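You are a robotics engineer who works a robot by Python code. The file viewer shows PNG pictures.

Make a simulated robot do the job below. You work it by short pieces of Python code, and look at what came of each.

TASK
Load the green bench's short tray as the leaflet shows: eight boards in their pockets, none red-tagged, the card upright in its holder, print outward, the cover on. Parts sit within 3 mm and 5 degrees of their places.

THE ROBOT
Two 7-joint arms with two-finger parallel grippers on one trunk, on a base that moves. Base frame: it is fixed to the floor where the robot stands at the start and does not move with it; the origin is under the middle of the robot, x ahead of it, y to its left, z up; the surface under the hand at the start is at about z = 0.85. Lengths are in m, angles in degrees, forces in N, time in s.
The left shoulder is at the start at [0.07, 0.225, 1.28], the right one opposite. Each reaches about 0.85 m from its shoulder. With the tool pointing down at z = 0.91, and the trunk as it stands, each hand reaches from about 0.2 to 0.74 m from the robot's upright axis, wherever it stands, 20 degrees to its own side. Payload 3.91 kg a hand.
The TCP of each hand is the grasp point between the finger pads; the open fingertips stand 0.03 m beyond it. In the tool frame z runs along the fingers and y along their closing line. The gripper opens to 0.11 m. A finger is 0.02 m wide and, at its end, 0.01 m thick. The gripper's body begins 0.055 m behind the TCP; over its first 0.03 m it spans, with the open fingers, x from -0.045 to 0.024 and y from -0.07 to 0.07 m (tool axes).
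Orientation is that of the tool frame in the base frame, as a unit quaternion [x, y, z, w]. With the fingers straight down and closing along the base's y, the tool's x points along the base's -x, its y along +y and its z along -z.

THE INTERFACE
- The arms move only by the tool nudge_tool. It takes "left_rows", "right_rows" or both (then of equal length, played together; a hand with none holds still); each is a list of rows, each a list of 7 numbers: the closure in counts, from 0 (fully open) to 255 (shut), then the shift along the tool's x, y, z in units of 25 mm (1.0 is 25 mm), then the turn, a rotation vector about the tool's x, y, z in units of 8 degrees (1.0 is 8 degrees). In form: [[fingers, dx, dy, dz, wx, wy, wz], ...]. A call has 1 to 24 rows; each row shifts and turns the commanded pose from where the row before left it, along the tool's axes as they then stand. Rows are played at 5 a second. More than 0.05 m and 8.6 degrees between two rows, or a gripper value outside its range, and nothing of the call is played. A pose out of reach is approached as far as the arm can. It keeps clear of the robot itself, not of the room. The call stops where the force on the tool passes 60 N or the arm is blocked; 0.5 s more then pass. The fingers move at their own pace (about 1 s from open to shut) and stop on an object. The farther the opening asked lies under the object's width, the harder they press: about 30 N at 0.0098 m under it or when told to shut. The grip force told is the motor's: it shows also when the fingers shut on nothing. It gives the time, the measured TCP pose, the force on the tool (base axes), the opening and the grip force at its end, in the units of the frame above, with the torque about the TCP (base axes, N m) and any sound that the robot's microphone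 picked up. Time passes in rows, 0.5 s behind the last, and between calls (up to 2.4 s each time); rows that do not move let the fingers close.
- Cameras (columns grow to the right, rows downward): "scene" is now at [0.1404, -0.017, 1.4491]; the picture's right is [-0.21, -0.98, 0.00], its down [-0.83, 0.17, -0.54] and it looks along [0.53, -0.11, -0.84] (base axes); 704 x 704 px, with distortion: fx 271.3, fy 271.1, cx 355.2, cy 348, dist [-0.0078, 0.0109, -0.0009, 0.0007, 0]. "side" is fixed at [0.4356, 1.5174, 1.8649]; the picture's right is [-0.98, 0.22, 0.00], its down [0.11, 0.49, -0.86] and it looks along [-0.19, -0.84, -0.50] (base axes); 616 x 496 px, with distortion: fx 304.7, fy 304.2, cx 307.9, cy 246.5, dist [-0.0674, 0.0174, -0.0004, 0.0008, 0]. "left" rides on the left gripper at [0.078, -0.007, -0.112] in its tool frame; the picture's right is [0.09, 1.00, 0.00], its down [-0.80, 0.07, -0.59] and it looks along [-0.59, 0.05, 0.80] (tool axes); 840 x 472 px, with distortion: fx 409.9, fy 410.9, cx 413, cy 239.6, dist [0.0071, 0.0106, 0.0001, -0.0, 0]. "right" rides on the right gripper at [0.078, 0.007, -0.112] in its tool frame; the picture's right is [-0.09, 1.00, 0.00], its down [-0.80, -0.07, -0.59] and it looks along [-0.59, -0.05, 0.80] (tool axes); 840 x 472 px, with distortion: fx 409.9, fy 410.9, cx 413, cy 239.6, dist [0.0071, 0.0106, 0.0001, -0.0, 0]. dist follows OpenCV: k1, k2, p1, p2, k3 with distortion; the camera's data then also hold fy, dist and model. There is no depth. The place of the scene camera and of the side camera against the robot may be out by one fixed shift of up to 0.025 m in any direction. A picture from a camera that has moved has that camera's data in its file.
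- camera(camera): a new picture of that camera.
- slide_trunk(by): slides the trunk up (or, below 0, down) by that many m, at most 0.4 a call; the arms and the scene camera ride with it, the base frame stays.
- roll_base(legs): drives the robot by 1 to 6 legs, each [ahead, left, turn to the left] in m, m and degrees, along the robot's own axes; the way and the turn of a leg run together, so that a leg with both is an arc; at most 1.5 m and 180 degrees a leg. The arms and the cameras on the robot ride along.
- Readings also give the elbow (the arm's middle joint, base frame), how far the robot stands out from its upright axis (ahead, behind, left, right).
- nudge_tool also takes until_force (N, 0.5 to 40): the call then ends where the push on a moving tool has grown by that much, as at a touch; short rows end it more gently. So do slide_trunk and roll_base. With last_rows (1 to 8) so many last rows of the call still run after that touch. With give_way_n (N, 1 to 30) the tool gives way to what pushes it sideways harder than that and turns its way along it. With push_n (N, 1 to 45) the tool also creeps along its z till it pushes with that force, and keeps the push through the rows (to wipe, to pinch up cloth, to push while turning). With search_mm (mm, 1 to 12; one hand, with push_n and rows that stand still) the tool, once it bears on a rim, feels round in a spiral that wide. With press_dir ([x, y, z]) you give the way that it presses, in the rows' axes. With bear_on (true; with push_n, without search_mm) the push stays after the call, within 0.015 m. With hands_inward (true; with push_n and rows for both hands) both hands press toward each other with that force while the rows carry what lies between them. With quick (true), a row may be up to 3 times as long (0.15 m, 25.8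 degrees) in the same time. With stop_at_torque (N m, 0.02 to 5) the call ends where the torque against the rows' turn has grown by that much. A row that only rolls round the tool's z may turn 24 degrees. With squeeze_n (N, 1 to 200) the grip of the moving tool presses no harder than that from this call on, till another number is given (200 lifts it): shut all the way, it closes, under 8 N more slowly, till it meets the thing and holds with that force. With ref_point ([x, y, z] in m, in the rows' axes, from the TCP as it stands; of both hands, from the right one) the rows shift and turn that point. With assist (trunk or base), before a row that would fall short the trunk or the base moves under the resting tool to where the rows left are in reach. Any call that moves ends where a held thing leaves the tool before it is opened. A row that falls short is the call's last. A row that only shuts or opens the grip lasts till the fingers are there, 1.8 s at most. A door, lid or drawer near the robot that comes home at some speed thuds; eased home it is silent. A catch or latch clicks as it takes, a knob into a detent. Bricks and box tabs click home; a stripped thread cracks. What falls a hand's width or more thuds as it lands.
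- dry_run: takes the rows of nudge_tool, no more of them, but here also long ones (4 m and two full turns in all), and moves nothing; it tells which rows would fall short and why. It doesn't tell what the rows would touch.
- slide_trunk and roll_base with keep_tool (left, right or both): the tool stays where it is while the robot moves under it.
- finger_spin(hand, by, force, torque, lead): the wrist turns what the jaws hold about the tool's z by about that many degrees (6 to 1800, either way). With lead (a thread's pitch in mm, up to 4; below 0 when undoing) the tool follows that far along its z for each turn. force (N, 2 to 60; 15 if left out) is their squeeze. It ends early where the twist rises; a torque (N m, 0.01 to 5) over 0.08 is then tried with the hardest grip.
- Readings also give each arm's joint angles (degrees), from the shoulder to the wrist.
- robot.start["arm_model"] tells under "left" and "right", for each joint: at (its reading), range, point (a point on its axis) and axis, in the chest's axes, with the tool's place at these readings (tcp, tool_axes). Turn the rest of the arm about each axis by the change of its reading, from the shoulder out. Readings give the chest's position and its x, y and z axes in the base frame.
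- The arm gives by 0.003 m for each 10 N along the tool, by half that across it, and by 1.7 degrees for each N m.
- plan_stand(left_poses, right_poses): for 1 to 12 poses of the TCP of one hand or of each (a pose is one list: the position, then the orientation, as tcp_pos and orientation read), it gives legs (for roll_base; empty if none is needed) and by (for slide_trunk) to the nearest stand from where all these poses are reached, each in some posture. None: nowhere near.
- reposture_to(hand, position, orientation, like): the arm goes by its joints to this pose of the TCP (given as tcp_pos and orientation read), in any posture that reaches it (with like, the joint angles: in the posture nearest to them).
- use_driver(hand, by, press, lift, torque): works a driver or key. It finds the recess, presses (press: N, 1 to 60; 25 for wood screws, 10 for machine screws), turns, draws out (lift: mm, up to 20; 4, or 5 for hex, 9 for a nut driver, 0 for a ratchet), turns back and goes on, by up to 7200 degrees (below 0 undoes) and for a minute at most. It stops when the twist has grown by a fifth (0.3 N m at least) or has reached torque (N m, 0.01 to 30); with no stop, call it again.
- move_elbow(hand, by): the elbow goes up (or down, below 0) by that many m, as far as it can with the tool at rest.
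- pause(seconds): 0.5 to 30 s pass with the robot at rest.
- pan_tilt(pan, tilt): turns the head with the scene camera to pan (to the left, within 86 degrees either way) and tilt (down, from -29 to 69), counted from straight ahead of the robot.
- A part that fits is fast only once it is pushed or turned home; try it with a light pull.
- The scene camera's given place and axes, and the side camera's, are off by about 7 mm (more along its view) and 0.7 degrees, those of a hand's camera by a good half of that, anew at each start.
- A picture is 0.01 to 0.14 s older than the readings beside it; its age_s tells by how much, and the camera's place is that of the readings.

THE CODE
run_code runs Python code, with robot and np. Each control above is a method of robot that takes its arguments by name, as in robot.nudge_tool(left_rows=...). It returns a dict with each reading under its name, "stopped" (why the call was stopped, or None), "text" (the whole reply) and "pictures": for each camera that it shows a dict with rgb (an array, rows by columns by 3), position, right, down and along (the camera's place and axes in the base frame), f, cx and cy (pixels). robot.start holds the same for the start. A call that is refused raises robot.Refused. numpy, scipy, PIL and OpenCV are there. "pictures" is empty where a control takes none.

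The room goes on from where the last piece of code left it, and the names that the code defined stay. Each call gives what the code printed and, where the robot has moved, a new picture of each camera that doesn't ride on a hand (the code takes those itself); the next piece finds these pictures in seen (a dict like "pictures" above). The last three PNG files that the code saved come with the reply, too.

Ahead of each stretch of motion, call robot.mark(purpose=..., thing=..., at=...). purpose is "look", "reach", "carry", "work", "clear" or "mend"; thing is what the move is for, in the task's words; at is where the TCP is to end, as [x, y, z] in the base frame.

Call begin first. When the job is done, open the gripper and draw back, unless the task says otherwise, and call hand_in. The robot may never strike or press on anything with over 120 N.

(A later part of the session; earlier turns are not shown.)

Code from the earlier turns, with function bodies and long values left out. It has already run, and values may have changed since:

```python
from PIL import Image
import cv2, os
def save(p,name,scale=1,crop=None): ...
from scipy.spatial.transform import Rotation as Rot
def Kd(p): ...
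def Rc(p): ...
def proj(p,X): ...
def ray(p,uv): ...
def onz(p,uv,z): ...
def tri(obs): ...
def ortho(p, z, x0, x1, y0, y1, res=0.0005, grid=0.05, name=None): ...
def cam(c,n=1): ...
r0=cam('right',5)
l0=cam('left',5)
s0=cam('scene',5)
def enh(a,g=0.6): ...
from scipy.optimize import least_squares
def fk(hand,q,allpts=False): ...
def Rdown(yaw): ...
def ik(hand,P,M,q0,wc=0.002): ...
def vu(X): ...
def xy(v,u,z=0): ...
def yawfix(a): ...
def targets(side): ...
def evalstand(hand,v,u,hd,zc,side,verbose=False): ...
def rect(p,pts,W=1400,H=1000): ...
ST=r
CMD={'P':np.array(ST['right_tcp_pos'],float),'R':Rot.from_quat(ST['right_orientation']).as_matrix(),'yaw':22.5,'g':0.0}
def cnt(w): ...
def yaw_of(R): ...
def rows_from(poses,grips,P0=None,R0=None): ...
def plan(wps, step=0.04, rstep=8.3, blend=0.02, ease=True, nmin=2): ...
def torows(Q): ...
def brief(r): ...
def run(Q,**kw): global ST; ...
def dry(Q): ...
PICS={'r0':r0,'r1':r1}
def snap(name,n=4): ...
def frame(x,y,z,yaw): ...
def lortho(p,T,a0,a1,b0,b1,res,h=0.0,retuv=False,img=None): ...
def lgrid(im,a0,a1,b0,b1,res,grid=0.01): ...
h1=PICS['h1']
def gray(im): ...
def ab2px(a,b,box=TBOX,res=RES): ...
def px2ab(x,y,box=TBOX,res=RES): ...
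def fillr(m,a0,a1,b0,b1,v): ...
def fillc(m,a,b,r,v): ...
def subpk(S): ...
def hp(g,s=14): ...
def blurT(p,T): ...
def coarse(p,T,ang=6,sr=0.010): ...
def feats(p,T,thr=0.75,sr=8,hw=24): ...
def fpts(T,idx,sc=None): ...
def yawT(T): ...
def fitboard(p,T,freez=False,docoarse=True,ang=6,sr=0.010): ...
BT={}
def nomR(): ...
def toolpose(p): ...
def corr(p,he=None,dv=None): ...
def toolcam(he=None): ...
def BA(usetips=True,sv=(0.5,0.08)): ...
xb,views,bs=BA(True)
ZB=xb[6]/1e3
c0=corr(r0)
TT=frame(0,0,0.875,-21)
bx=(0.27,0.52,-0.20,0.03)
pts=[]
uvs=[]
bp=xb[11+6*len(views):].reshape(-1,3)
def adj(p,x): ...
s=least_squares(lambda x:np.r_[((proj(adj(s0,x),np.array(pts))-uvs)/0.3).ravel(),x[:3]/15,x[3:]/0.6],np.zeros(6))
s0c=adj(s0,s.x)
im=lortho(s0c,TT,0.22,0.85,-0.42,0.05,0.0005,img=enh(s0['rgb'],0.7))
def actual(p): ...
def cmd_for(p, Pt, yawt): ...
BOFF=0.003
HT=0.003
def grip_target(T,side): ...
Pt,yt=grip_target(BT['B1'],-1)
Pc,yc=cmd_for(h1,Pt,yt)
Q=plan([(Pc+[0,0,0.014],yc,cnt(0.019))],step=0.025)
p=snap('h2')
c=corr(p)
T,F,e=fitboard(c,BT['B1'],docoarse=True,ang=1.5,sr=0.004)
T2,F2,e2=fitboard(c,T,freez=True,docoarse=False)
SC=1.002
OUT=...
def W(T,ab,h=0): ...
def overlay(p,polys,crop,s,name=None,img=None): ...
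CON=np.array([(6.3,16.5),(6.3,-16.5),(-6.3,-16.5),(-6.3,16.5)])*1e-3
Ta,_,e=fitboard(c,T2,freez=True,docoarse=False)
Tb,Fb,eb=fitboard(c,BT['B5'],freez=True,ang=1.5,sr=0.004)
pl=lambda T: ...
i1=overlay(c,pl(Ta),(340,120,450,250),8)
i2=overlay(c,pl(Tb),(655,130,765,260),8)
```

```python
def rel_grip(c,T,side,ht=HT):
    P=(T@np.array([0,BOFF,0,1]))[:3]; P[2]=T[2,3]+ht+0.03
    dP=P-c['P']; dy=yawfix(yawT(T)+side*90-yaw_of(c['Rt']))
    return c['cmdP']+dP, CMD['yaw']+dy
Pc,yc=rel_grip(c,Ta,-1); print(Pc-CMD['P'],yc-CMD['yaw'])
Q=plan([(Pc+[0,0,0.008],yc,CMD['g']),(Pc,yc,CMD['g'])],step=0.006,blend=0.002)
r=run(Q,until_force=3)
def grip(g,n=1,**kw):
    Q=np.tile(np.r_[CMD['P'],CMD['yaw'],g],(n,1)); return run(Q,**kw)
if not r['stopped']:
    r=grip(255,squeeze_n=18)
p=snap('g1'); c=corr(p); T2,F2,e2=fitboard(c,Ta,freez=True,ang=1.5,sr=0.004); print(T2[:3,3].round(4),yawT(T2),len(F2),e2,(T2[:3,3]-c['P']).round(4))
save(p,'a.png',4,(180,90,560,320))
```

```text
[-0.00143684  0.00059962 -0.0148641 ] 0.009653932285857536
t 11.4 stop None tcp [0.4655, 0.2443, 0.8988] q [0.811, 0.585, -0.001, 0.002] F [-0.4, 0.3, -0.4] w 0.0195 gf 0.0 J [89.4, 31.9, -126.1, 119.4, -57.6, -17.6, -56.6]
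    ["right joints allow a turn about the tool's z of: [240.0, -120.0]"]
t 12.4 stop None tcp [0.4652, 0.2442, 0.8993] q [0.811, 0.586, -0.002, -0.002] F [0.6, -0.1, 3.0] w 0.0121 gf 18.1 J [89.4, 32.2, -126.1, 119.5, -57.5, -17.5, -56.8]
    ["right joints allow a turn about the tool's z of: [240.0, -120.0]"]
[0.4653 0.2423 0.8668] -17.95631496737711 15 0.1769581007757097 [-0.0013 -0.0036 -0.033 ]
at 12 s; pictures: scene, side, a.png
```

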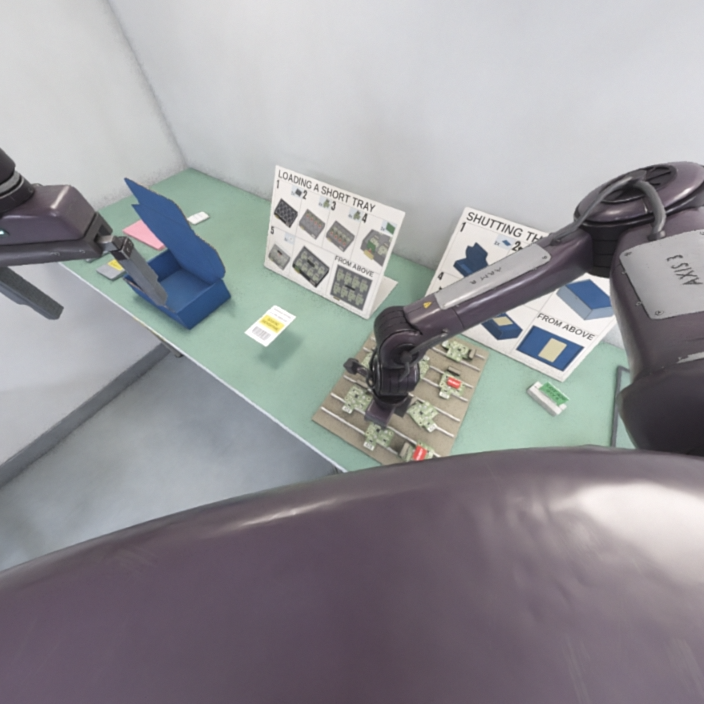

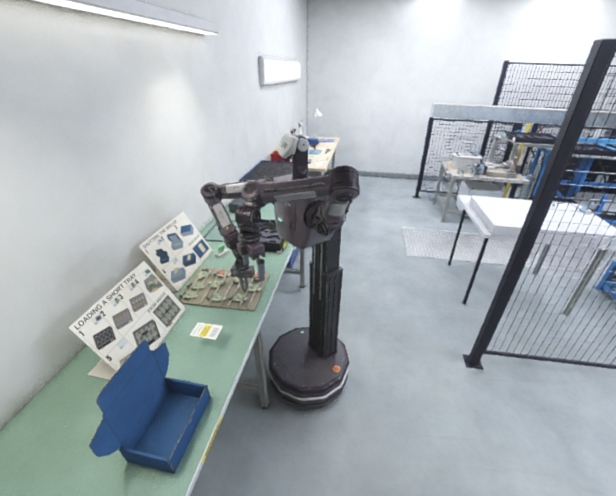

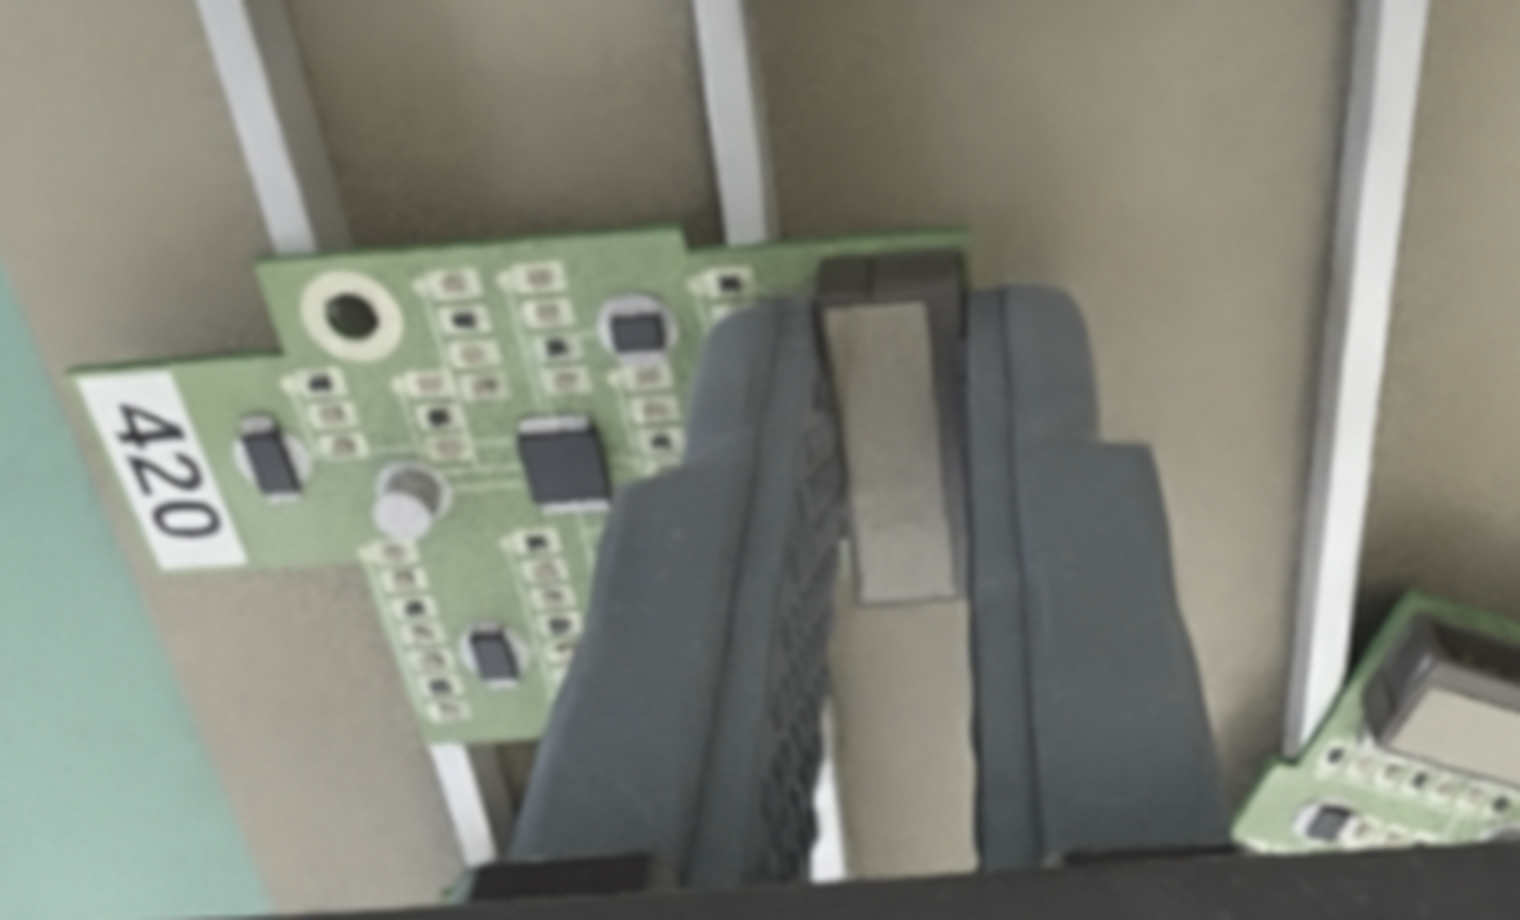

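```python
P0=CMD['P'].copy(); H=xy(0.476,-0.048,0.962)
Q=plan([(P0+[0,0,0.045],CMD['yaw'],255),(P0*0.8+H*0.2+[0,0,0.07],CMD['yaw']-1,255),(P0*0.15+H*0.85+[0,0,0.03],-113,255),(H,-113,255)],blend=0.03); print(Q.round(3))
t=robot.dry_run(right_rows=torows(Q))['text']; print(t)
if 'every row' in t:
    robot.mark(purpose='carry',thing='board 1',at=[float(H[0]),float(H[1]),0.91])
    r=run(Q); p=snap('p1',5); save(enh(p['rgb'],0.75),'a.png',2)
```

```text
[[ 4.68000e-01  2.46000e-01  9.22000e-01 -1.08306e+02  2.55000e+02]
 [ 4.66000e-01  2.27000e-01  9.52000e-01 -1.08511e+02  2.55000e+02]
 [ 4.63000e-01  1.93000e-01  9.66000e-01 -1.08883e+02  2.55000e+02]
 [ 4.60000e-01  1.58000e-01  9.79000e-01 -1.09271e+02  2.55000e+02]
 [ 4.57000e-01  1.20000e-01  9.82000e-01 -1.09717e+02  2.55000e+02]
 [ 4.53000e-01  8.30000e-02  9.82000e-01 -1.10178e+02  2.55000e+02]
 [ 4.50000e-01  4.60000e-02  9.82000e-01 -1.10638e+02  2.55000e+02]
 [ 4.47000e-01  8.00000e-03  9.82000e-01 -1.11099e+02  2.55000e+02]
 [ 4.43000e-01 -2.90000e-02  9.82000e-01 -1.11560e+02  2.55000e+02]
 [ 4.40000e-01 -6.70000e-02  9.82000e-01 -1.12020e+02  2.55000e+02]
 [ 4.37000e-01 -1.04000e-01  9.83000e-01 -1.12481e+02  2.55000e+02]
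 [ 4.34000e-01 -1.41000e-01  9.81000e-01 -1.12895e+02  2.55000e+02]
 [ 4.30000e-01 -1.78000e-01  9.73000e-01 -1.12999e+02  2.55000e+02]
 [ 4.28000e-01 -2.03000e-01  9.66000e-01 -1.13000e+02  2.55000e+02]
 [ 4.27000e-01 -2.15000e-01  9.62000e-01 -1.13000e+02  2.55000e+02]]
right hand would fall short: row 7 (row 7: joint 4 at its end (1 is at the shoulder); short by 0.018 m and 0.0 degrees; another posture of the arm reaches the last pose; with assist the robot looks for a place from which the rows are in reach)
at 12 s; pictures: scene, side
```

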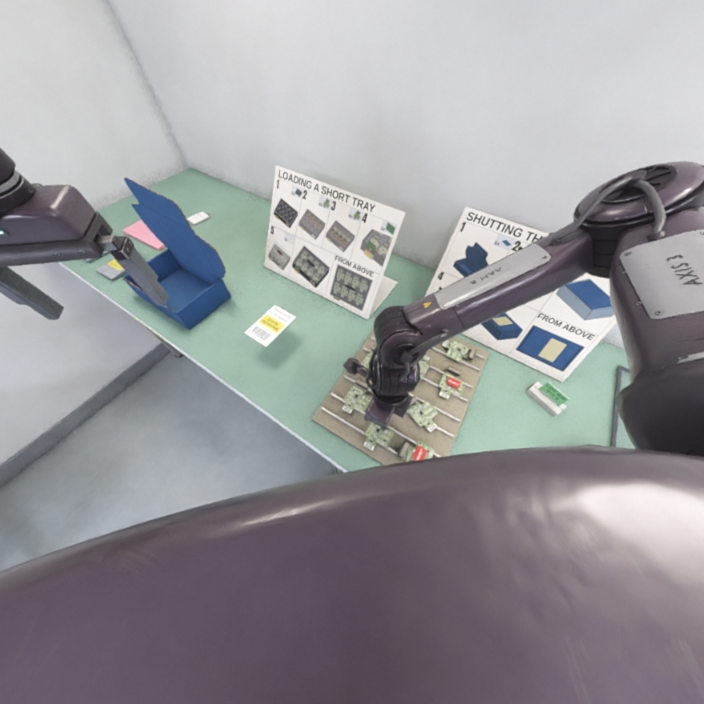

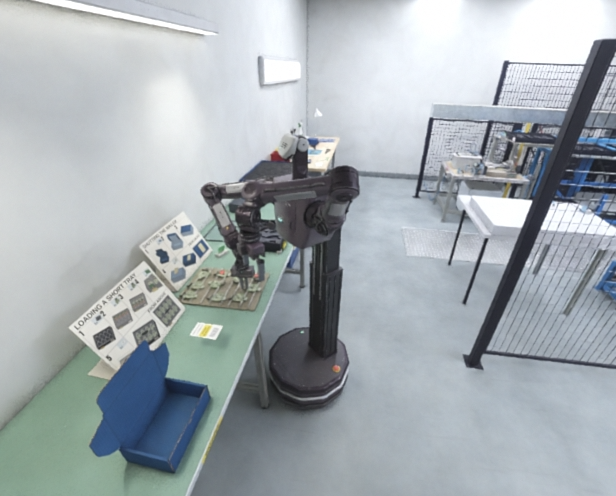

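```python
SH=np.array([0.2748,0.0573])
def arc(Pa,ya,Pb,yb,g0,g1,z=0.972,rmin=0.262,lift=0.04,n=9,gs=(0.0,1.0),ys=(0.0,1.0)):
    Pa=np.array(Pa);Pb=np.array(Pb); w=[(Pa+[0,0,lift],ya,g0)] if lift else []
    for t in np.linspace(0,1,n)[1:-1]:
        P=Pa*(1-t)+Pb*t; d=P[:2]-SH; rr=np.linalg.norm(d)
        ra=np.linalg.norm(Pa[:2]-SH); rb=np.linalg.norm(Pb[:2]-SH)
        aa=np.arctan2(*(Pa[:2]-SH)[::-1]); ab=np.arctan2(*(Pb[:2]-SH)[::-1])
        if rr<rmin+0.03:
            k=0.03; rn=rmin+ (max(rr-(rmin-k),0)**2)/(4*k); P[:2]=SH+d/rr*max(rn,rr)
        P[2]=z
        ty=np.clip((t-ys[0])/(ys[1]-ys[0]),0,1); tg=np.clip((t-gs[0])/(gs[1]-gs[0]),0,1)
        w.append((P,ya+(yb-ya)*ty,g0+(g1-g0)*tg))
    w.append((Pb,yb,g1)); return w
def ok(Q):
    rows=torows(Q)
    if len(rows)>24:
        Qs=Q[np.unique(np.linspace(0,len(Q)-1,24).round().astype(int))]; rows=torows(Qs)
    t=robot.dry_run(right_rows=rows)['text']; print(len(Q),'rows:',t); return 'every row' in t
Q=plan(arc(CMD['P'],CMD['yaw'],H,-113,255,255),blend=0.03); print(Q.round(3).tolist())
if ok(Q):
    robot.mark(purpose='carry',thing='board 1',at=[float(H[0]),float(H[1]),0.91])
    r=run(Q); p=snap('p1',5); save(enh(p['rgb'],0.75),'a.png',2)
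```

```text
[[0.468, 0.246, 0.922, -108.311, 255.0], [0.477, 0.23, 0.953, -108.555, 255.0], [0.493, 0.201, 0.97, -108.955, 255.0], [0.511, 0.168, 0.972, -109.33, 255.0], [0.523, 0.133, 0.972, -109.653, 255.0], [0.532, 0.096, 0.972, -109.941, 255.0], [0.534, 0.059, 0.972, -110.214, 255.0], [0.531, 0.022, 0.972, -110.473, 255.0], [0.524, -0.015, 0.972, -110.741, 255.0], [0.511, -0.05, 0.972, -111.024, 255.0], [0.494, -0.083, 0.972, -111.332, 255.0], [0.472, -0.114, 0.972, -111.693, 255.0], [0.449, -0.144, 0.972, -112.122, 255.0], [0.434, -0.177, 0.969, -112.575, 255.0], [0.429, -0.203, 0.964, -112.86, 255.0], [0.427, -0.215, 0.962, -113.0, 255.0]]
16 rows: every row is in reach
t 15.0 stop stopped in row 11 (right hand): the held thing left the tool; the commanded pose is now the measured one tcp [0.5168, -0.0366, 0.971] q [0.823, 0.568, 0.001, -0.002] F [0.4, -1.0, 0.1] w 0.0003 gf 0.0 J [90.4, 106.4, -111.3, 129.6, -73.3, -13.2, -115.5]
    ["right joints allow a turn about the tool's z of: [290.0, -50.0]", 'stopped in row 11 (right hand): the held thing left the tool; the commanded pose is now the measured one']
at 15 s; pictures: scene, side, a.png
```

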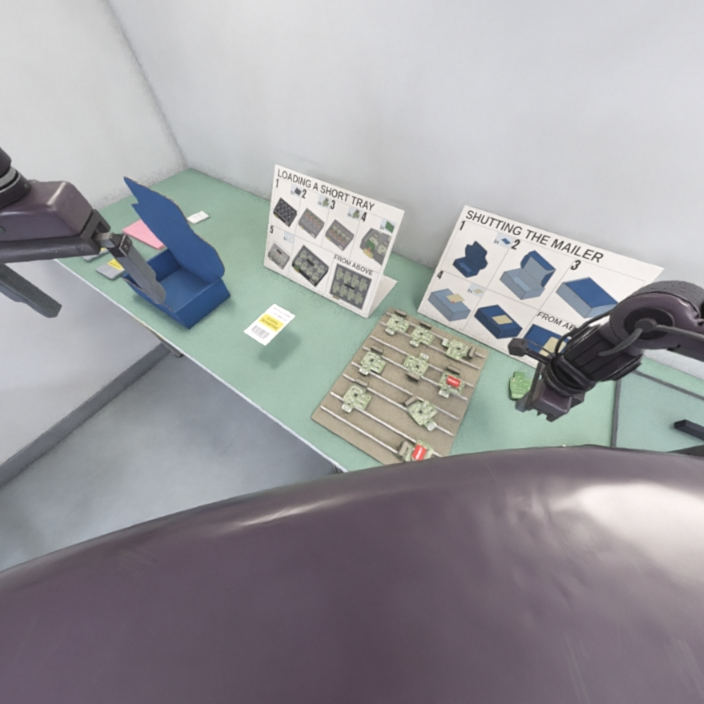

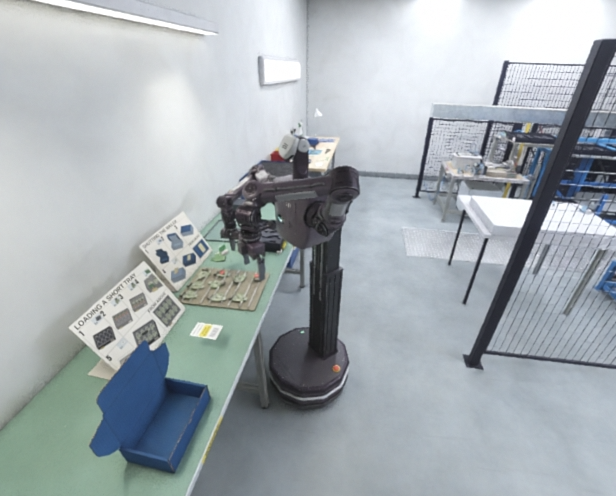

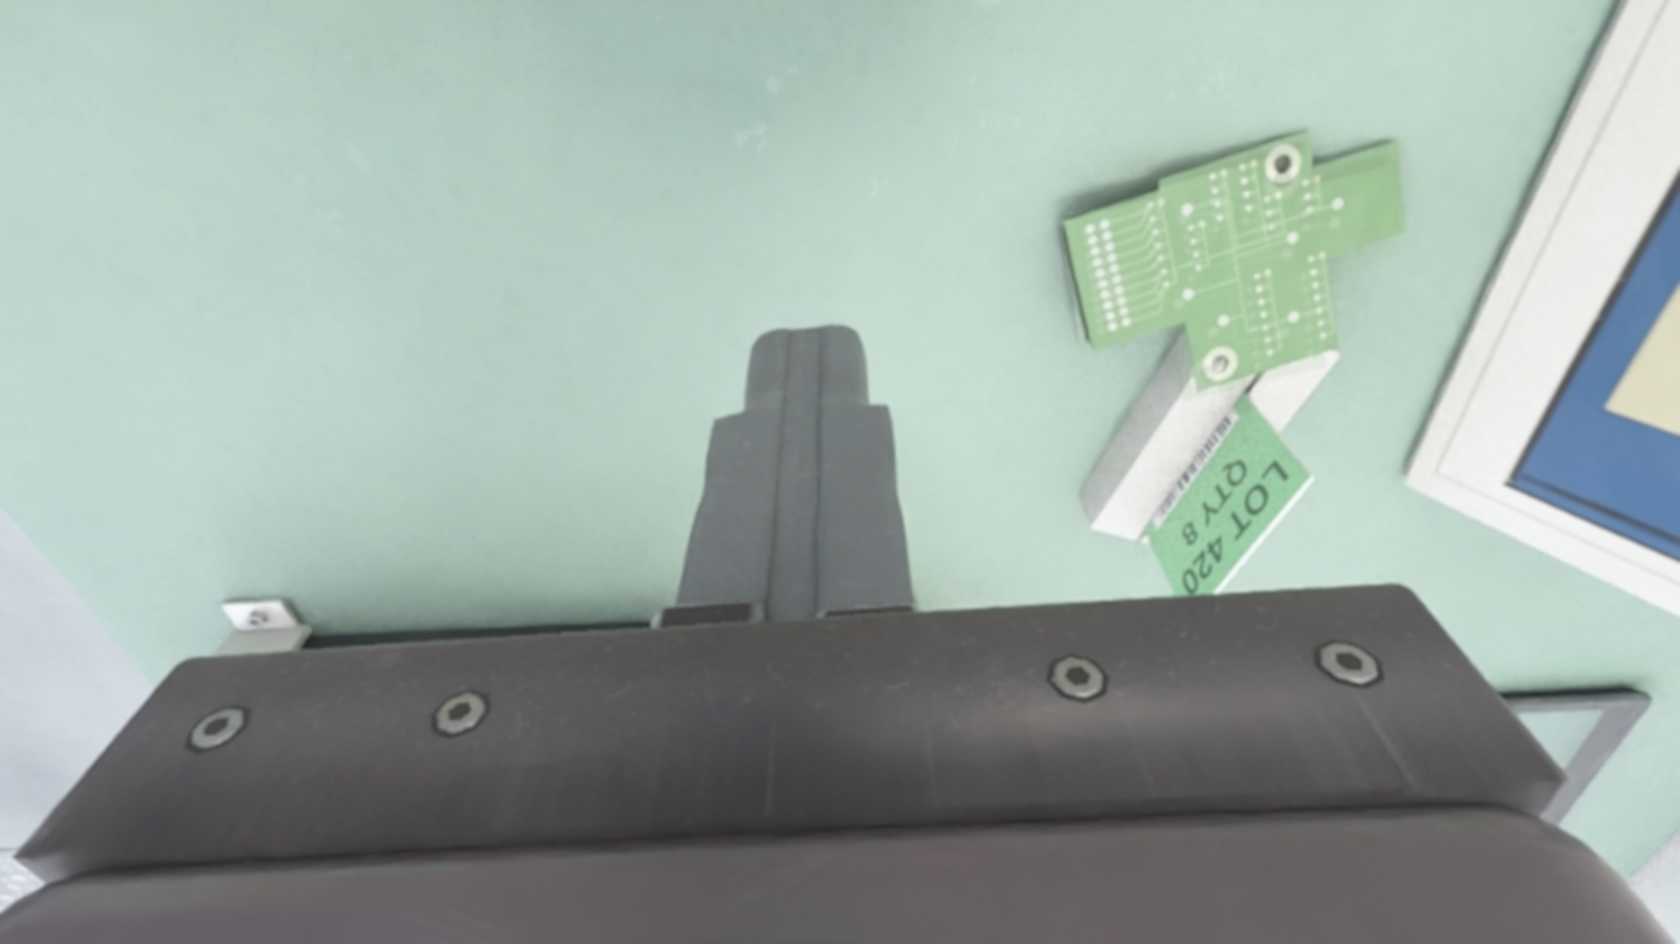

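```python
p1=PICS['p1']; c=corr(p1)
save(p1,'a.png',7,(510,50,720,310))
pts=[((7.5,18.2),(1065,219)),((7.5,-18.2),(1097,349)),((-18.3,20.7),(1160,181)),((-58.8,20.7),(1307,131)),((-58.8,11.2),(1315,166)),((-79.7,11.2),(1396,141)),((-79.7,-12.8),(1405,231)),((-58.8,-12.8),(1331,256)),((-18.3,-38.5),(1198,390)),((-18.3,-18.2),(1185,321)),((-50.7,14.6),(1282,163)),((-25.7,-32.4),(1220,362))]
Xo=np.array([[a*1e-3*SC,b*1e-3*SC,-0.0016] for (a,b),_ in pts]); uv=np.array([u for _,u in pts])/2-0.25
def T6(x): T=np.eye(4); T[:3,:3]=Rot.from_rotvec(x[3:]).as_matrix(); T[:3,3]=x[:3]; return T
def app(T,X): return np.asarray(X)@T[:3,:3].T+T[:3,3]
R0=Rot.from_euler('z',170,degrees=True)*Rot.from_euler('x',180,degrees=True)
s=least_squares(lambda x:(proj(c,app(T6(x),Xo))-uv).ravel(),np.r_[0.58,-0.06,0.862,R0.as_rotvec()]); TF=T6(s.x); print(TF.round(4),s.fun.round(1))
print(app(TF,np.c_[OUT,np.zeros(len(OUT))]).round(4)); print('conn top',app(TF,np.c_[CON,np.full(4,0.0088)]).round(4))
sc1=cam('scene',4); save(sc1,'b.png',8,(460,330,600,450))
i1=lortho(corr(r0),frame(0,0,0.868,0),0.52,0.68,-0.22,-0.02,0.00025); i2=lortho(c,frame(0,0,0.868,0),0.52,0.68,-0.22,-0.02,0.00025)
save(np.hstack([lgrid(i,0.52,0.68,-0.22,-0.02,0.00025,0.02) for i in (i1,i2)]),'c.png')
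```

```text
[[-0.9778  0.1222 -0.1704  0.5777]
 [ 0.1732  0.9288 -0.3276 -0.0855]
 [ 0.1182 -0.3499 -0.9293  0.8586]
 [ 0.      0.      0.      1.    ]] [ 0.5  0.4 -0.8 -0.  -1.1 -0.5  1.3 -0.5 -0.   0.4 -0.6 -0.1  0.5  0.3
 -1.4  0.   0.6 -0.1  0.3 -0.1  0.2  0.4  0.5 -0.3]
[[ 0.5726 -0.0673  0.8532]
 [ 0.5681 -0.1011  0.8659]
 [ 0.5934 -0.1056  0.8628]
 [ 0.5909 -0.1244  0.87  ]
 [ 0.6305 -0.1314  0.8652]
 [ 0.6336 -0.1075  0.8562]
 [ 0.6541 -0.1112  0.8537]
 [ 0.657  -0.0889  0.8453]
 [ 0.6365 -0.0853  0.8478]
 [ 0.6377 -0.0764  0.8444]
 [ 0.5981 -0.0694  0.8492]
 [ 0.5978 -0.0717  0.8501]]
conn top [[ 0.572  -0.0719  0.8454]
 [ 0.568  -0.1026  0.857 ]
 [ 0.5803 -0.1048  0.8555]
 [ 0.5844 -0.0741  0.8439]]
at 15 s; pictures: a.png, b.png, c.png
```

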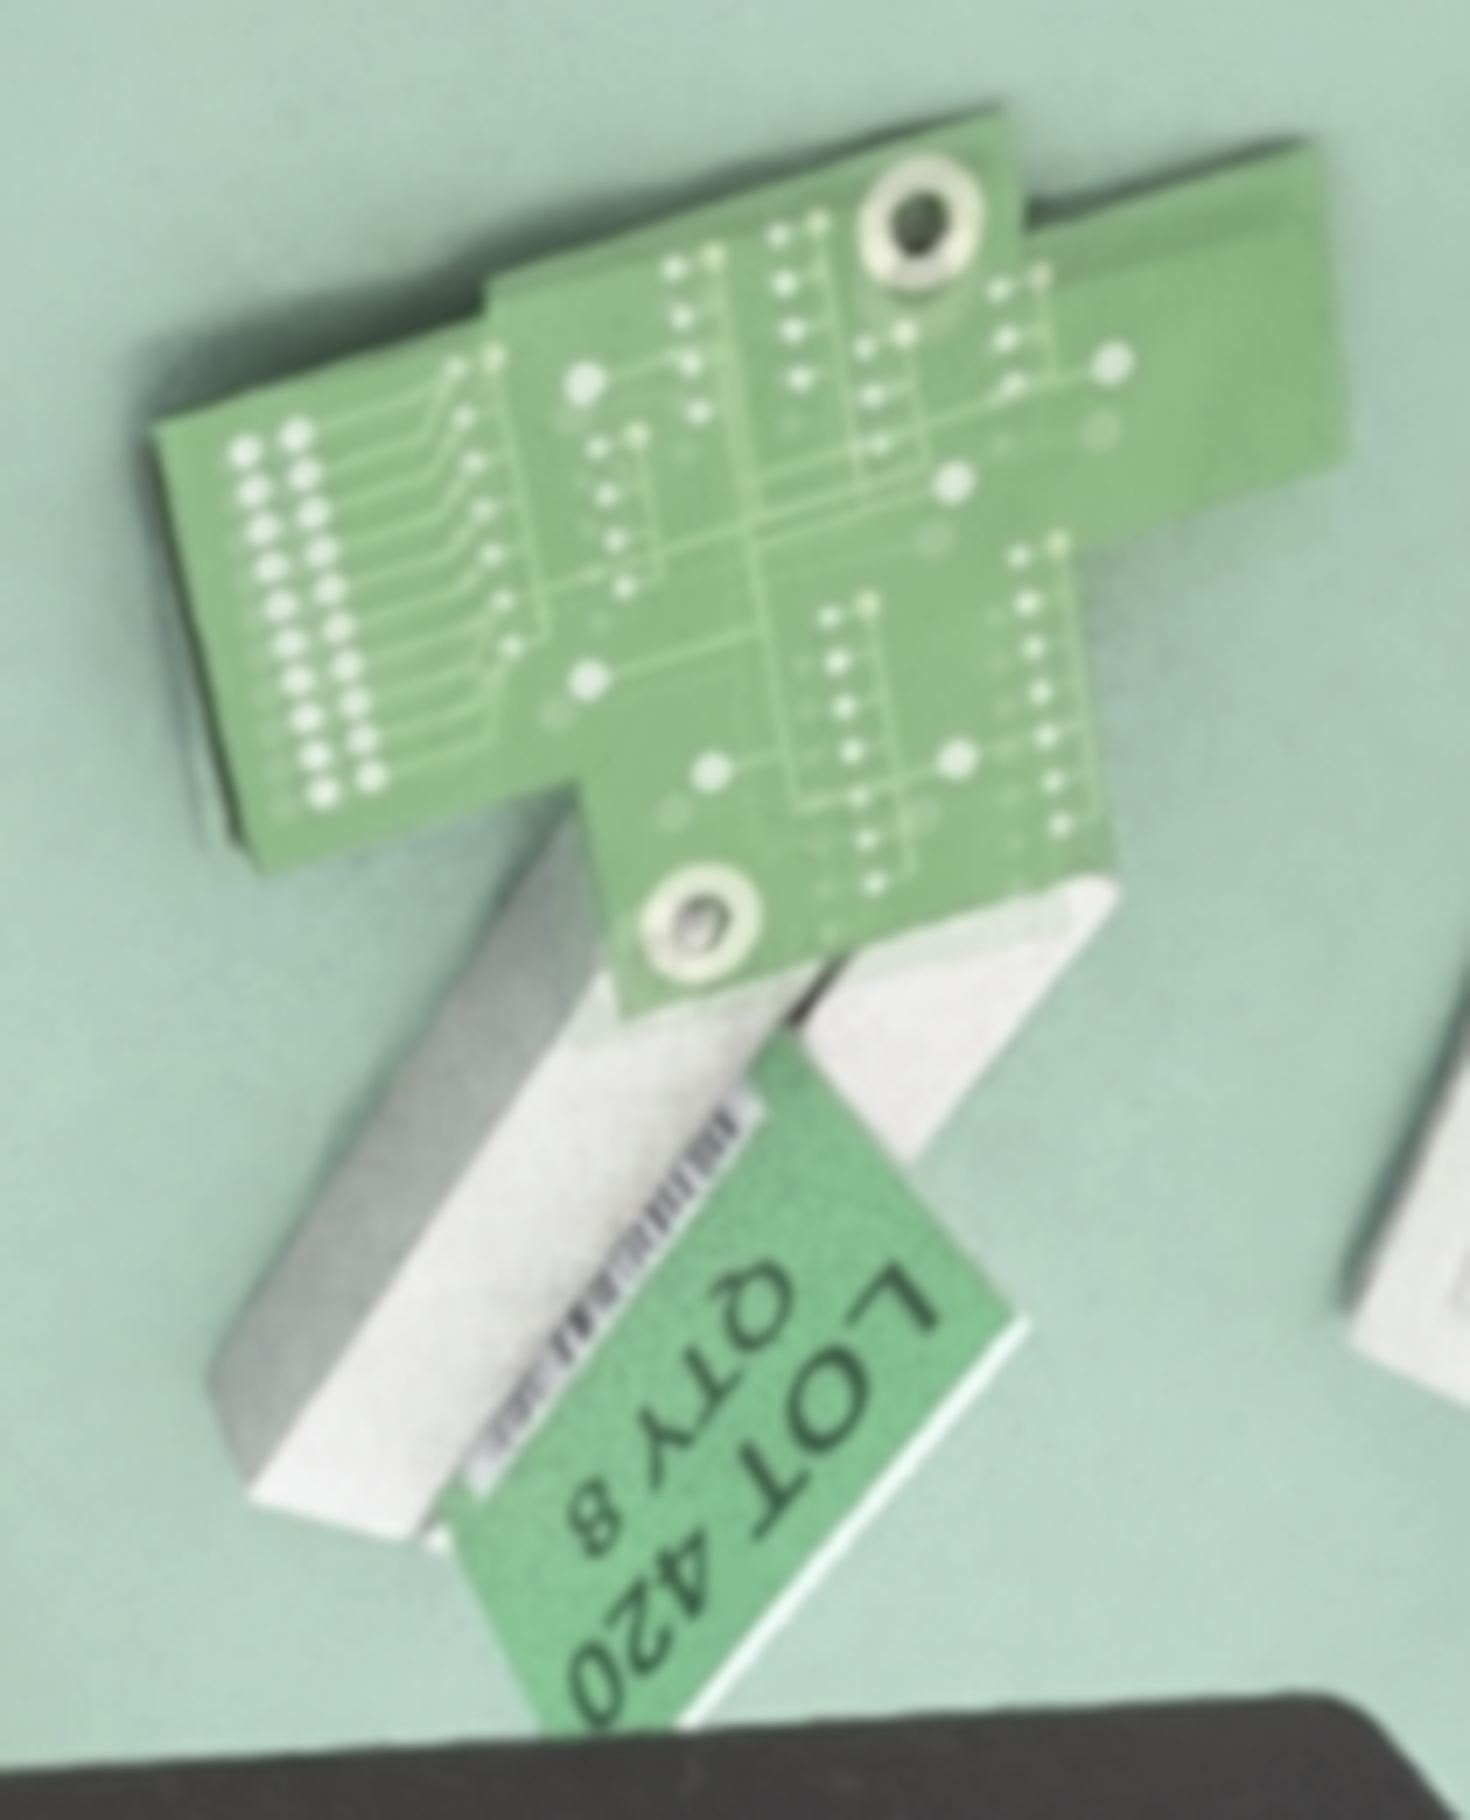

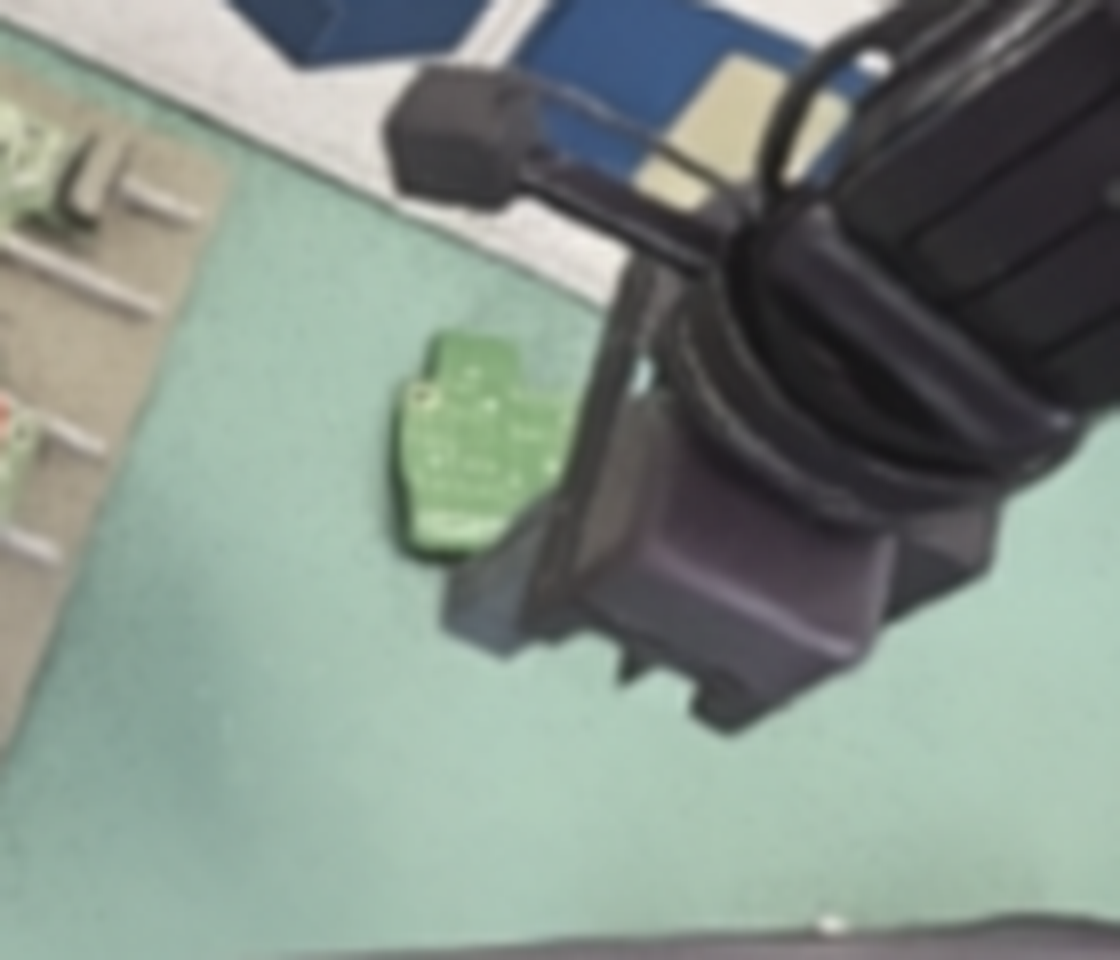

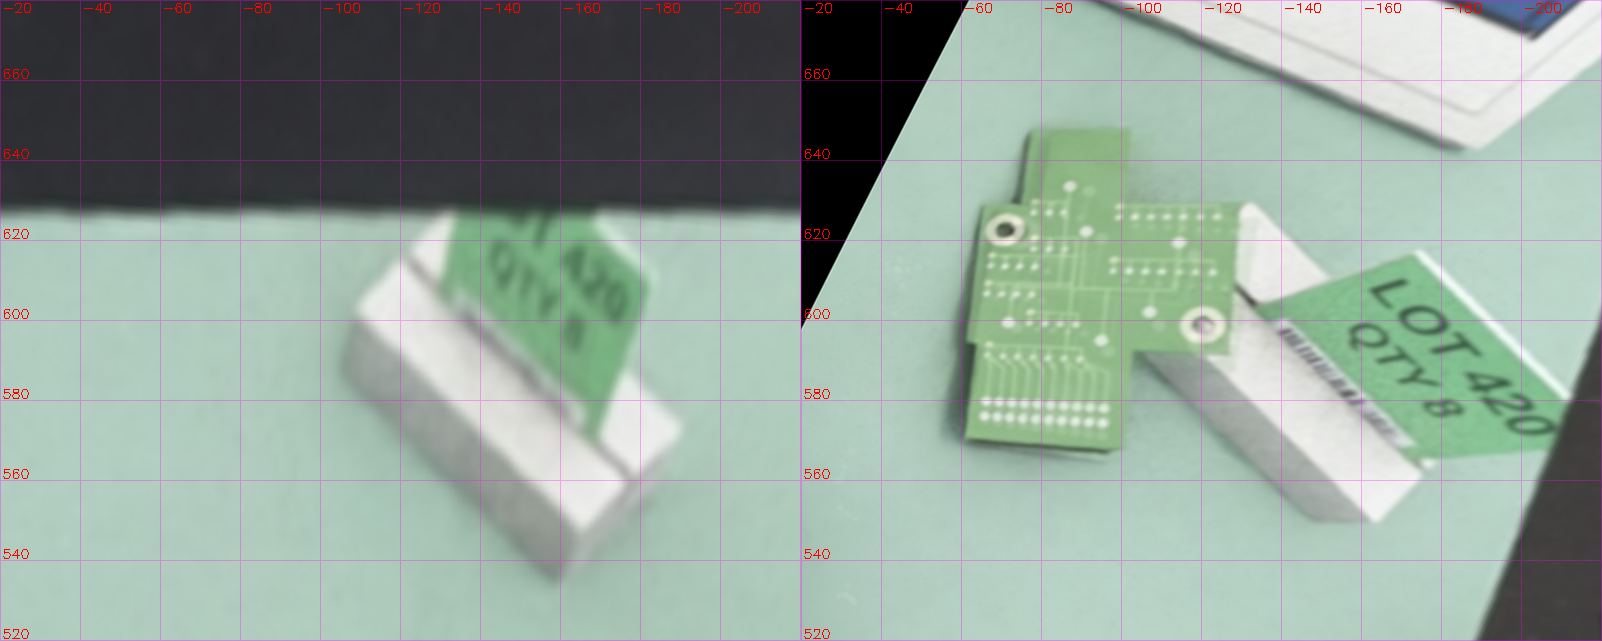

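```python
p=snap('p2',5); c=corr(p)
print(c['P'].round(4), ST['right_tcp_pos'])
overlay(c,[(app(TF,np.c_[OUT*SC,np.full(len(OUT),-0.0016)]),(255,0,0))],(520,50,720,210),8,'a.png')
for a,b in [((250/7+510-.43,1497/7+50-.43),(779/2,598/2))]: pass
save(r0,'b.png',10,(315,250,405,320)); save(l0,'c.png',10,(10,110,130,205))
```

```text
[ 0.5119 -0.0368  0.9701] [0.5168, -0.0366, 0.971]
at 15 s; pictures: a.png, b.png, c.png
```

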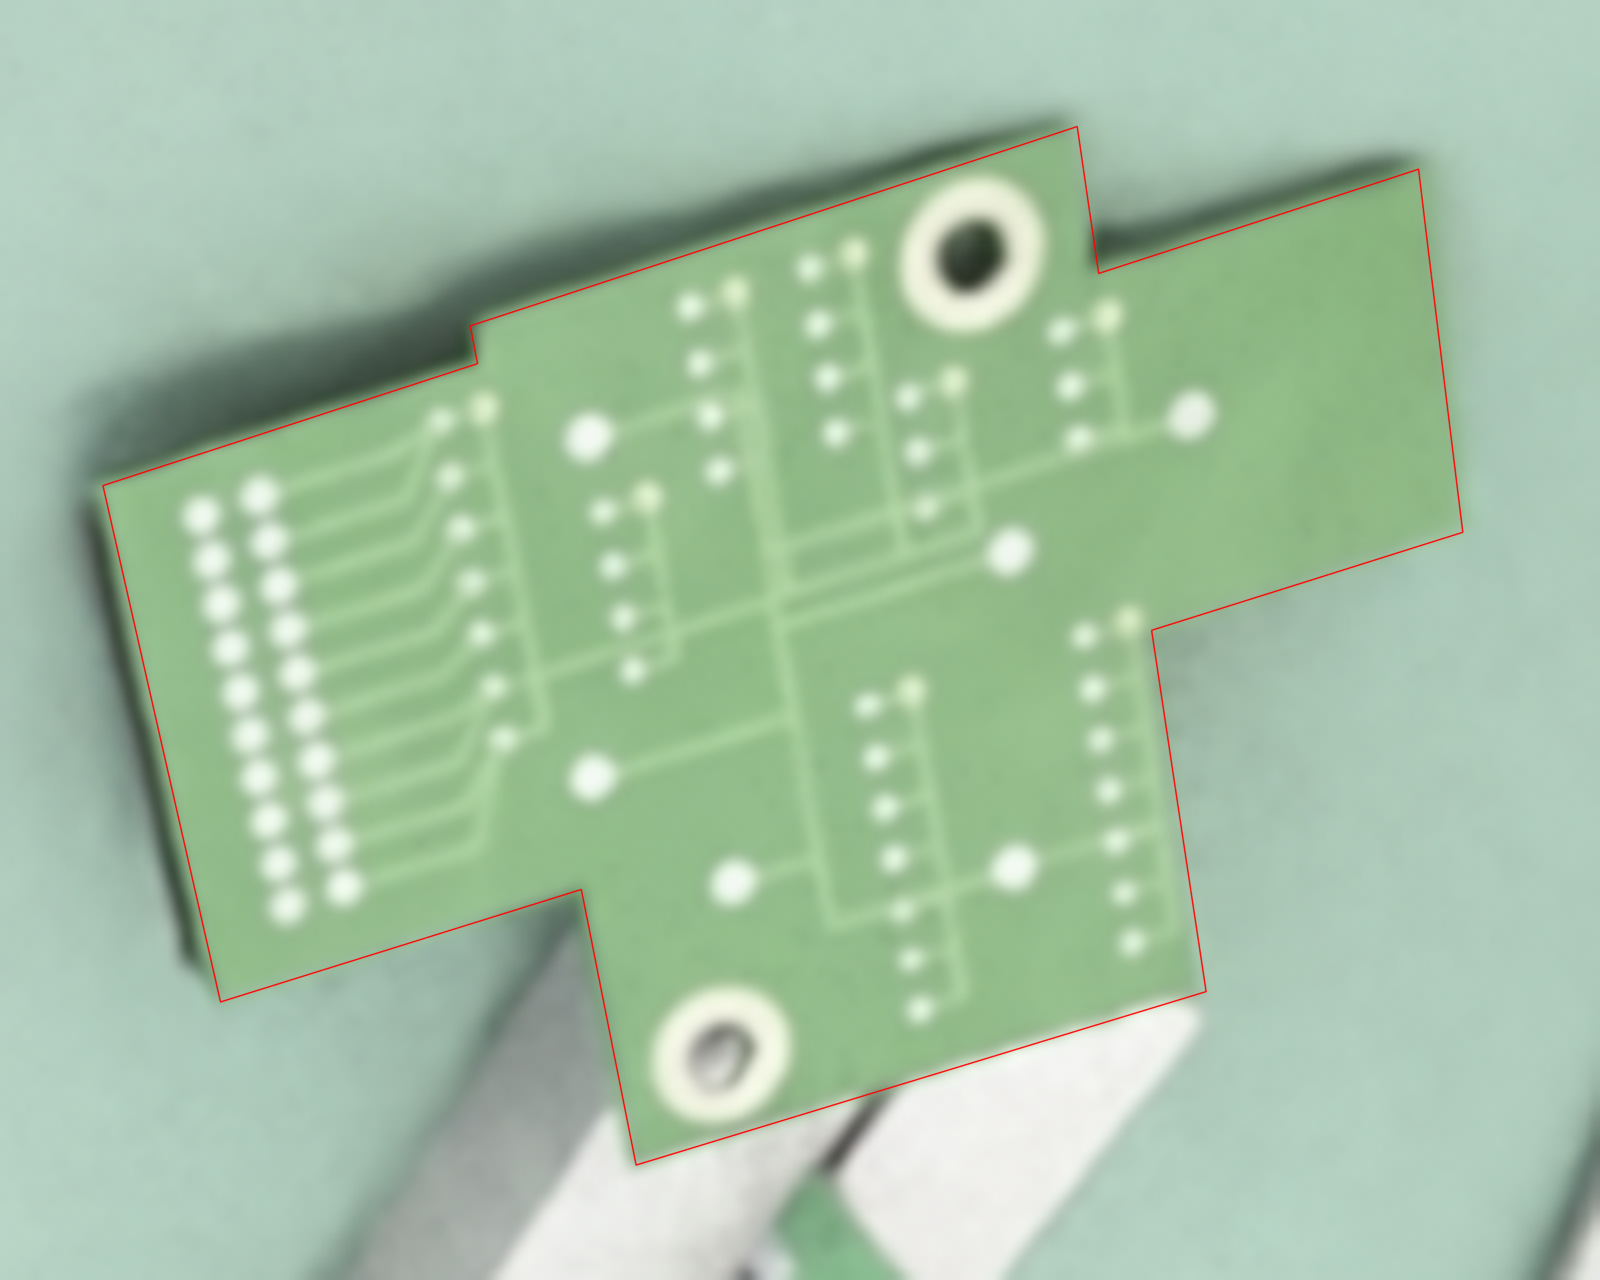

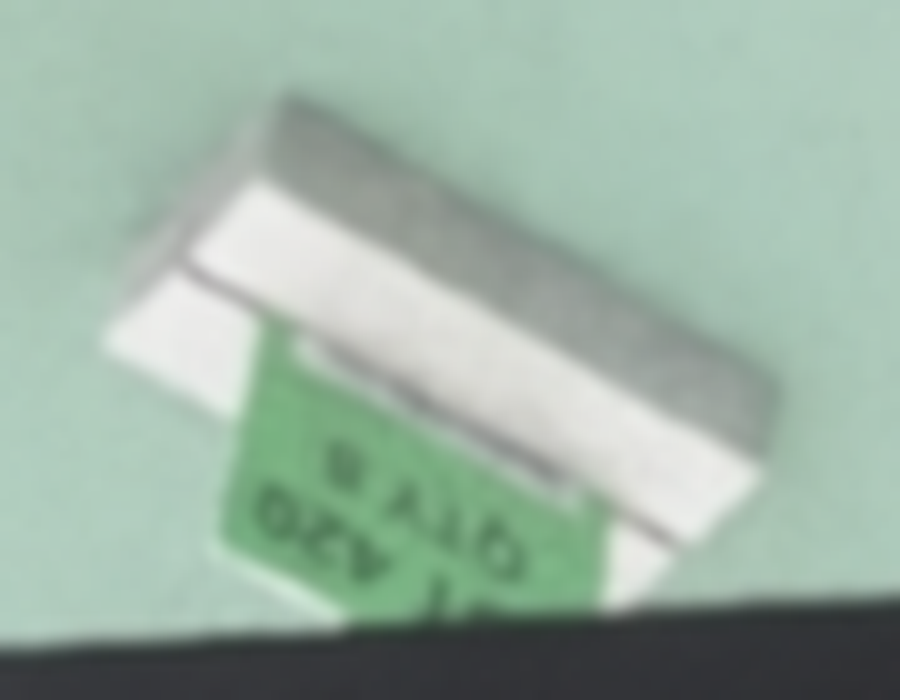

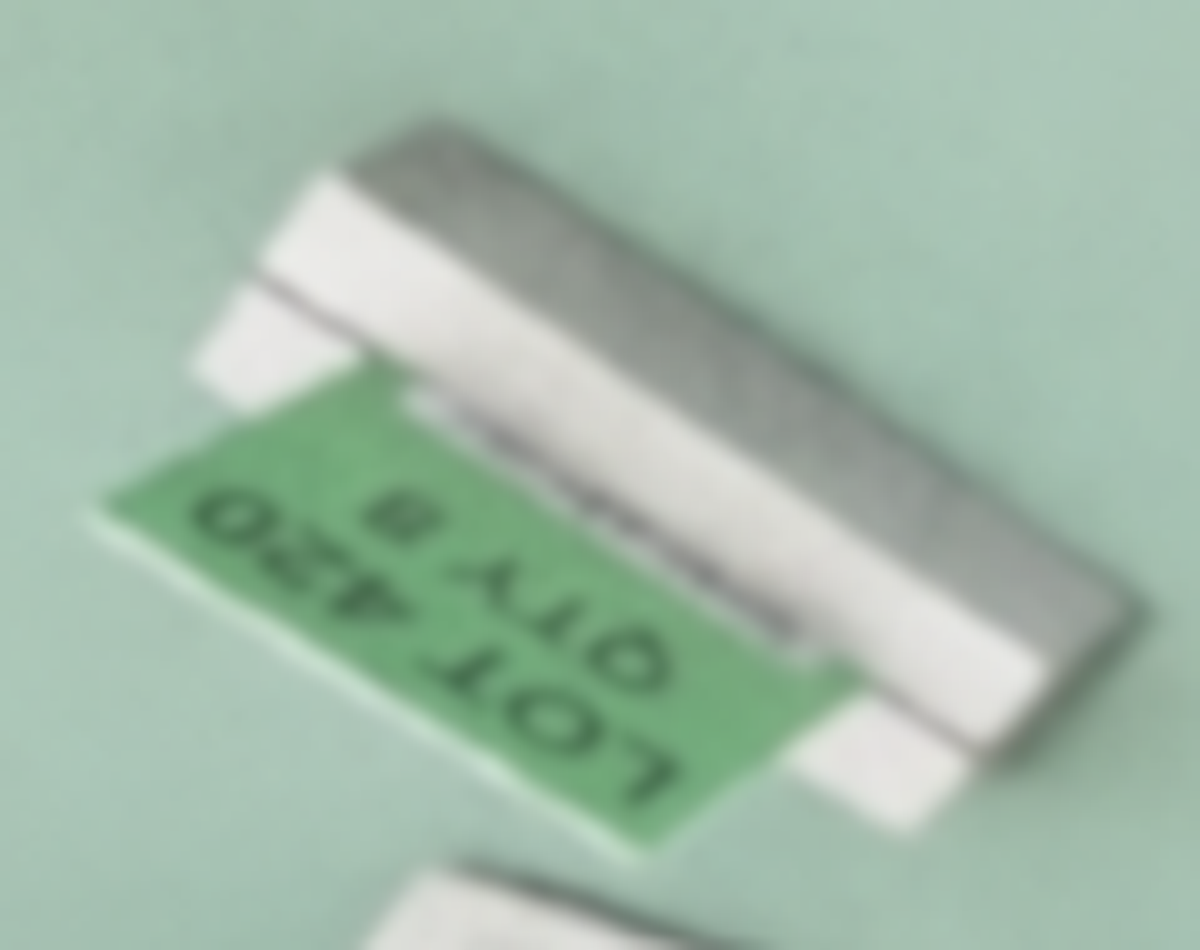

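```python
GA,GB=-0.0362,-0.0035; WOPEN=0.096
def gpoint(T,dz): P=app(T,[GA,GB,0]); P[2]=T[2,3]+dz+0.03; return P
ZB=0.8662
for b in BT: BT[b][2,3]=ZB
OFF=np.array([0.001,0.0015,0.0007])  # commanded minus true, seen so far
H=gpoint(BT['B2'],0.014)+OFF; yh=yawT(BT['B2'])-90
w=arc(CMD['P'],CMD['yaw'],H+[0,0,0.025],yh,255,cnt(WOPEN),z=0.965,lift=0,gs=(0,0.7))+[(H,yh,cnt(WOPEN))]
Q=plan(w,blend=0.03); print(Q.round(3).tolist())
if ok(Q):
    robot.mark(purpose='reach',thing='board 2',at=[float(H[0]),float(H[1]),0.89])
    r=run(Q); p=snap('h3'); c=corr(p); save(p,'a.png',2)
    T,F,e=fitboard(c,BT['B2'],freez=True,ang=1.5,sr=0.006); print(T[:3,3].round(4),yawT(T),len(F),e,(gpoint(T,0.014)-c['P']).round(4),c['P'].round(4),yaw_of(c['Rt']))
```

```text
[[0.525, -0.017, 0.968, -110.661, 235.255], [0.534, 0.018, 0.965, -110.472, 203.05], [0.536, 0.054, 0.965, -110.293, 172.494], [0.534, 0.091, 0.965, -110.116, 142.401], [0.528, 0.126, 0.965, -109.935, 111.598], [0.52, 0.162, 0.965, -109.746, 79.484], [0.512, 0.197, 0.965, -109.549, 50.69], [0.507, 0.233, 0.965, -109.349, 34.492], [0.505, 0.269, 0.962, -109.157, 32.46], [0.504, 0.3, 0.945, -108.99, 32.455], [0.503, 0.313, 0.923, -108.92, 32.455], [0.503, 0.315, 0.911, -108.912, 32.455]]
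12 rows: every row is in reach
t 18.8 stop None tcp [0.4978, 0.3174, 0.9131] q [0.814, 0.581, -0.001, 0.003] F [-0.2, 0.2, -0.3] w 0.0957 gf 0.1 J [83.2, 24.3, -112.8, 105.8, -67.0, -13.0, -58.3]
    ["right joints allow a turn about the tool's z of: [230.0, -130.0]"]
[0.538  0.3045 0.8649] -19.306745629584334 16 0.16800160155262578 [ 0.0036 -0.0046 -0.0019] [0.499  0.3178 0.9108] -109.14279822600031
at 19 s; pictures: scene, side, a.png
```

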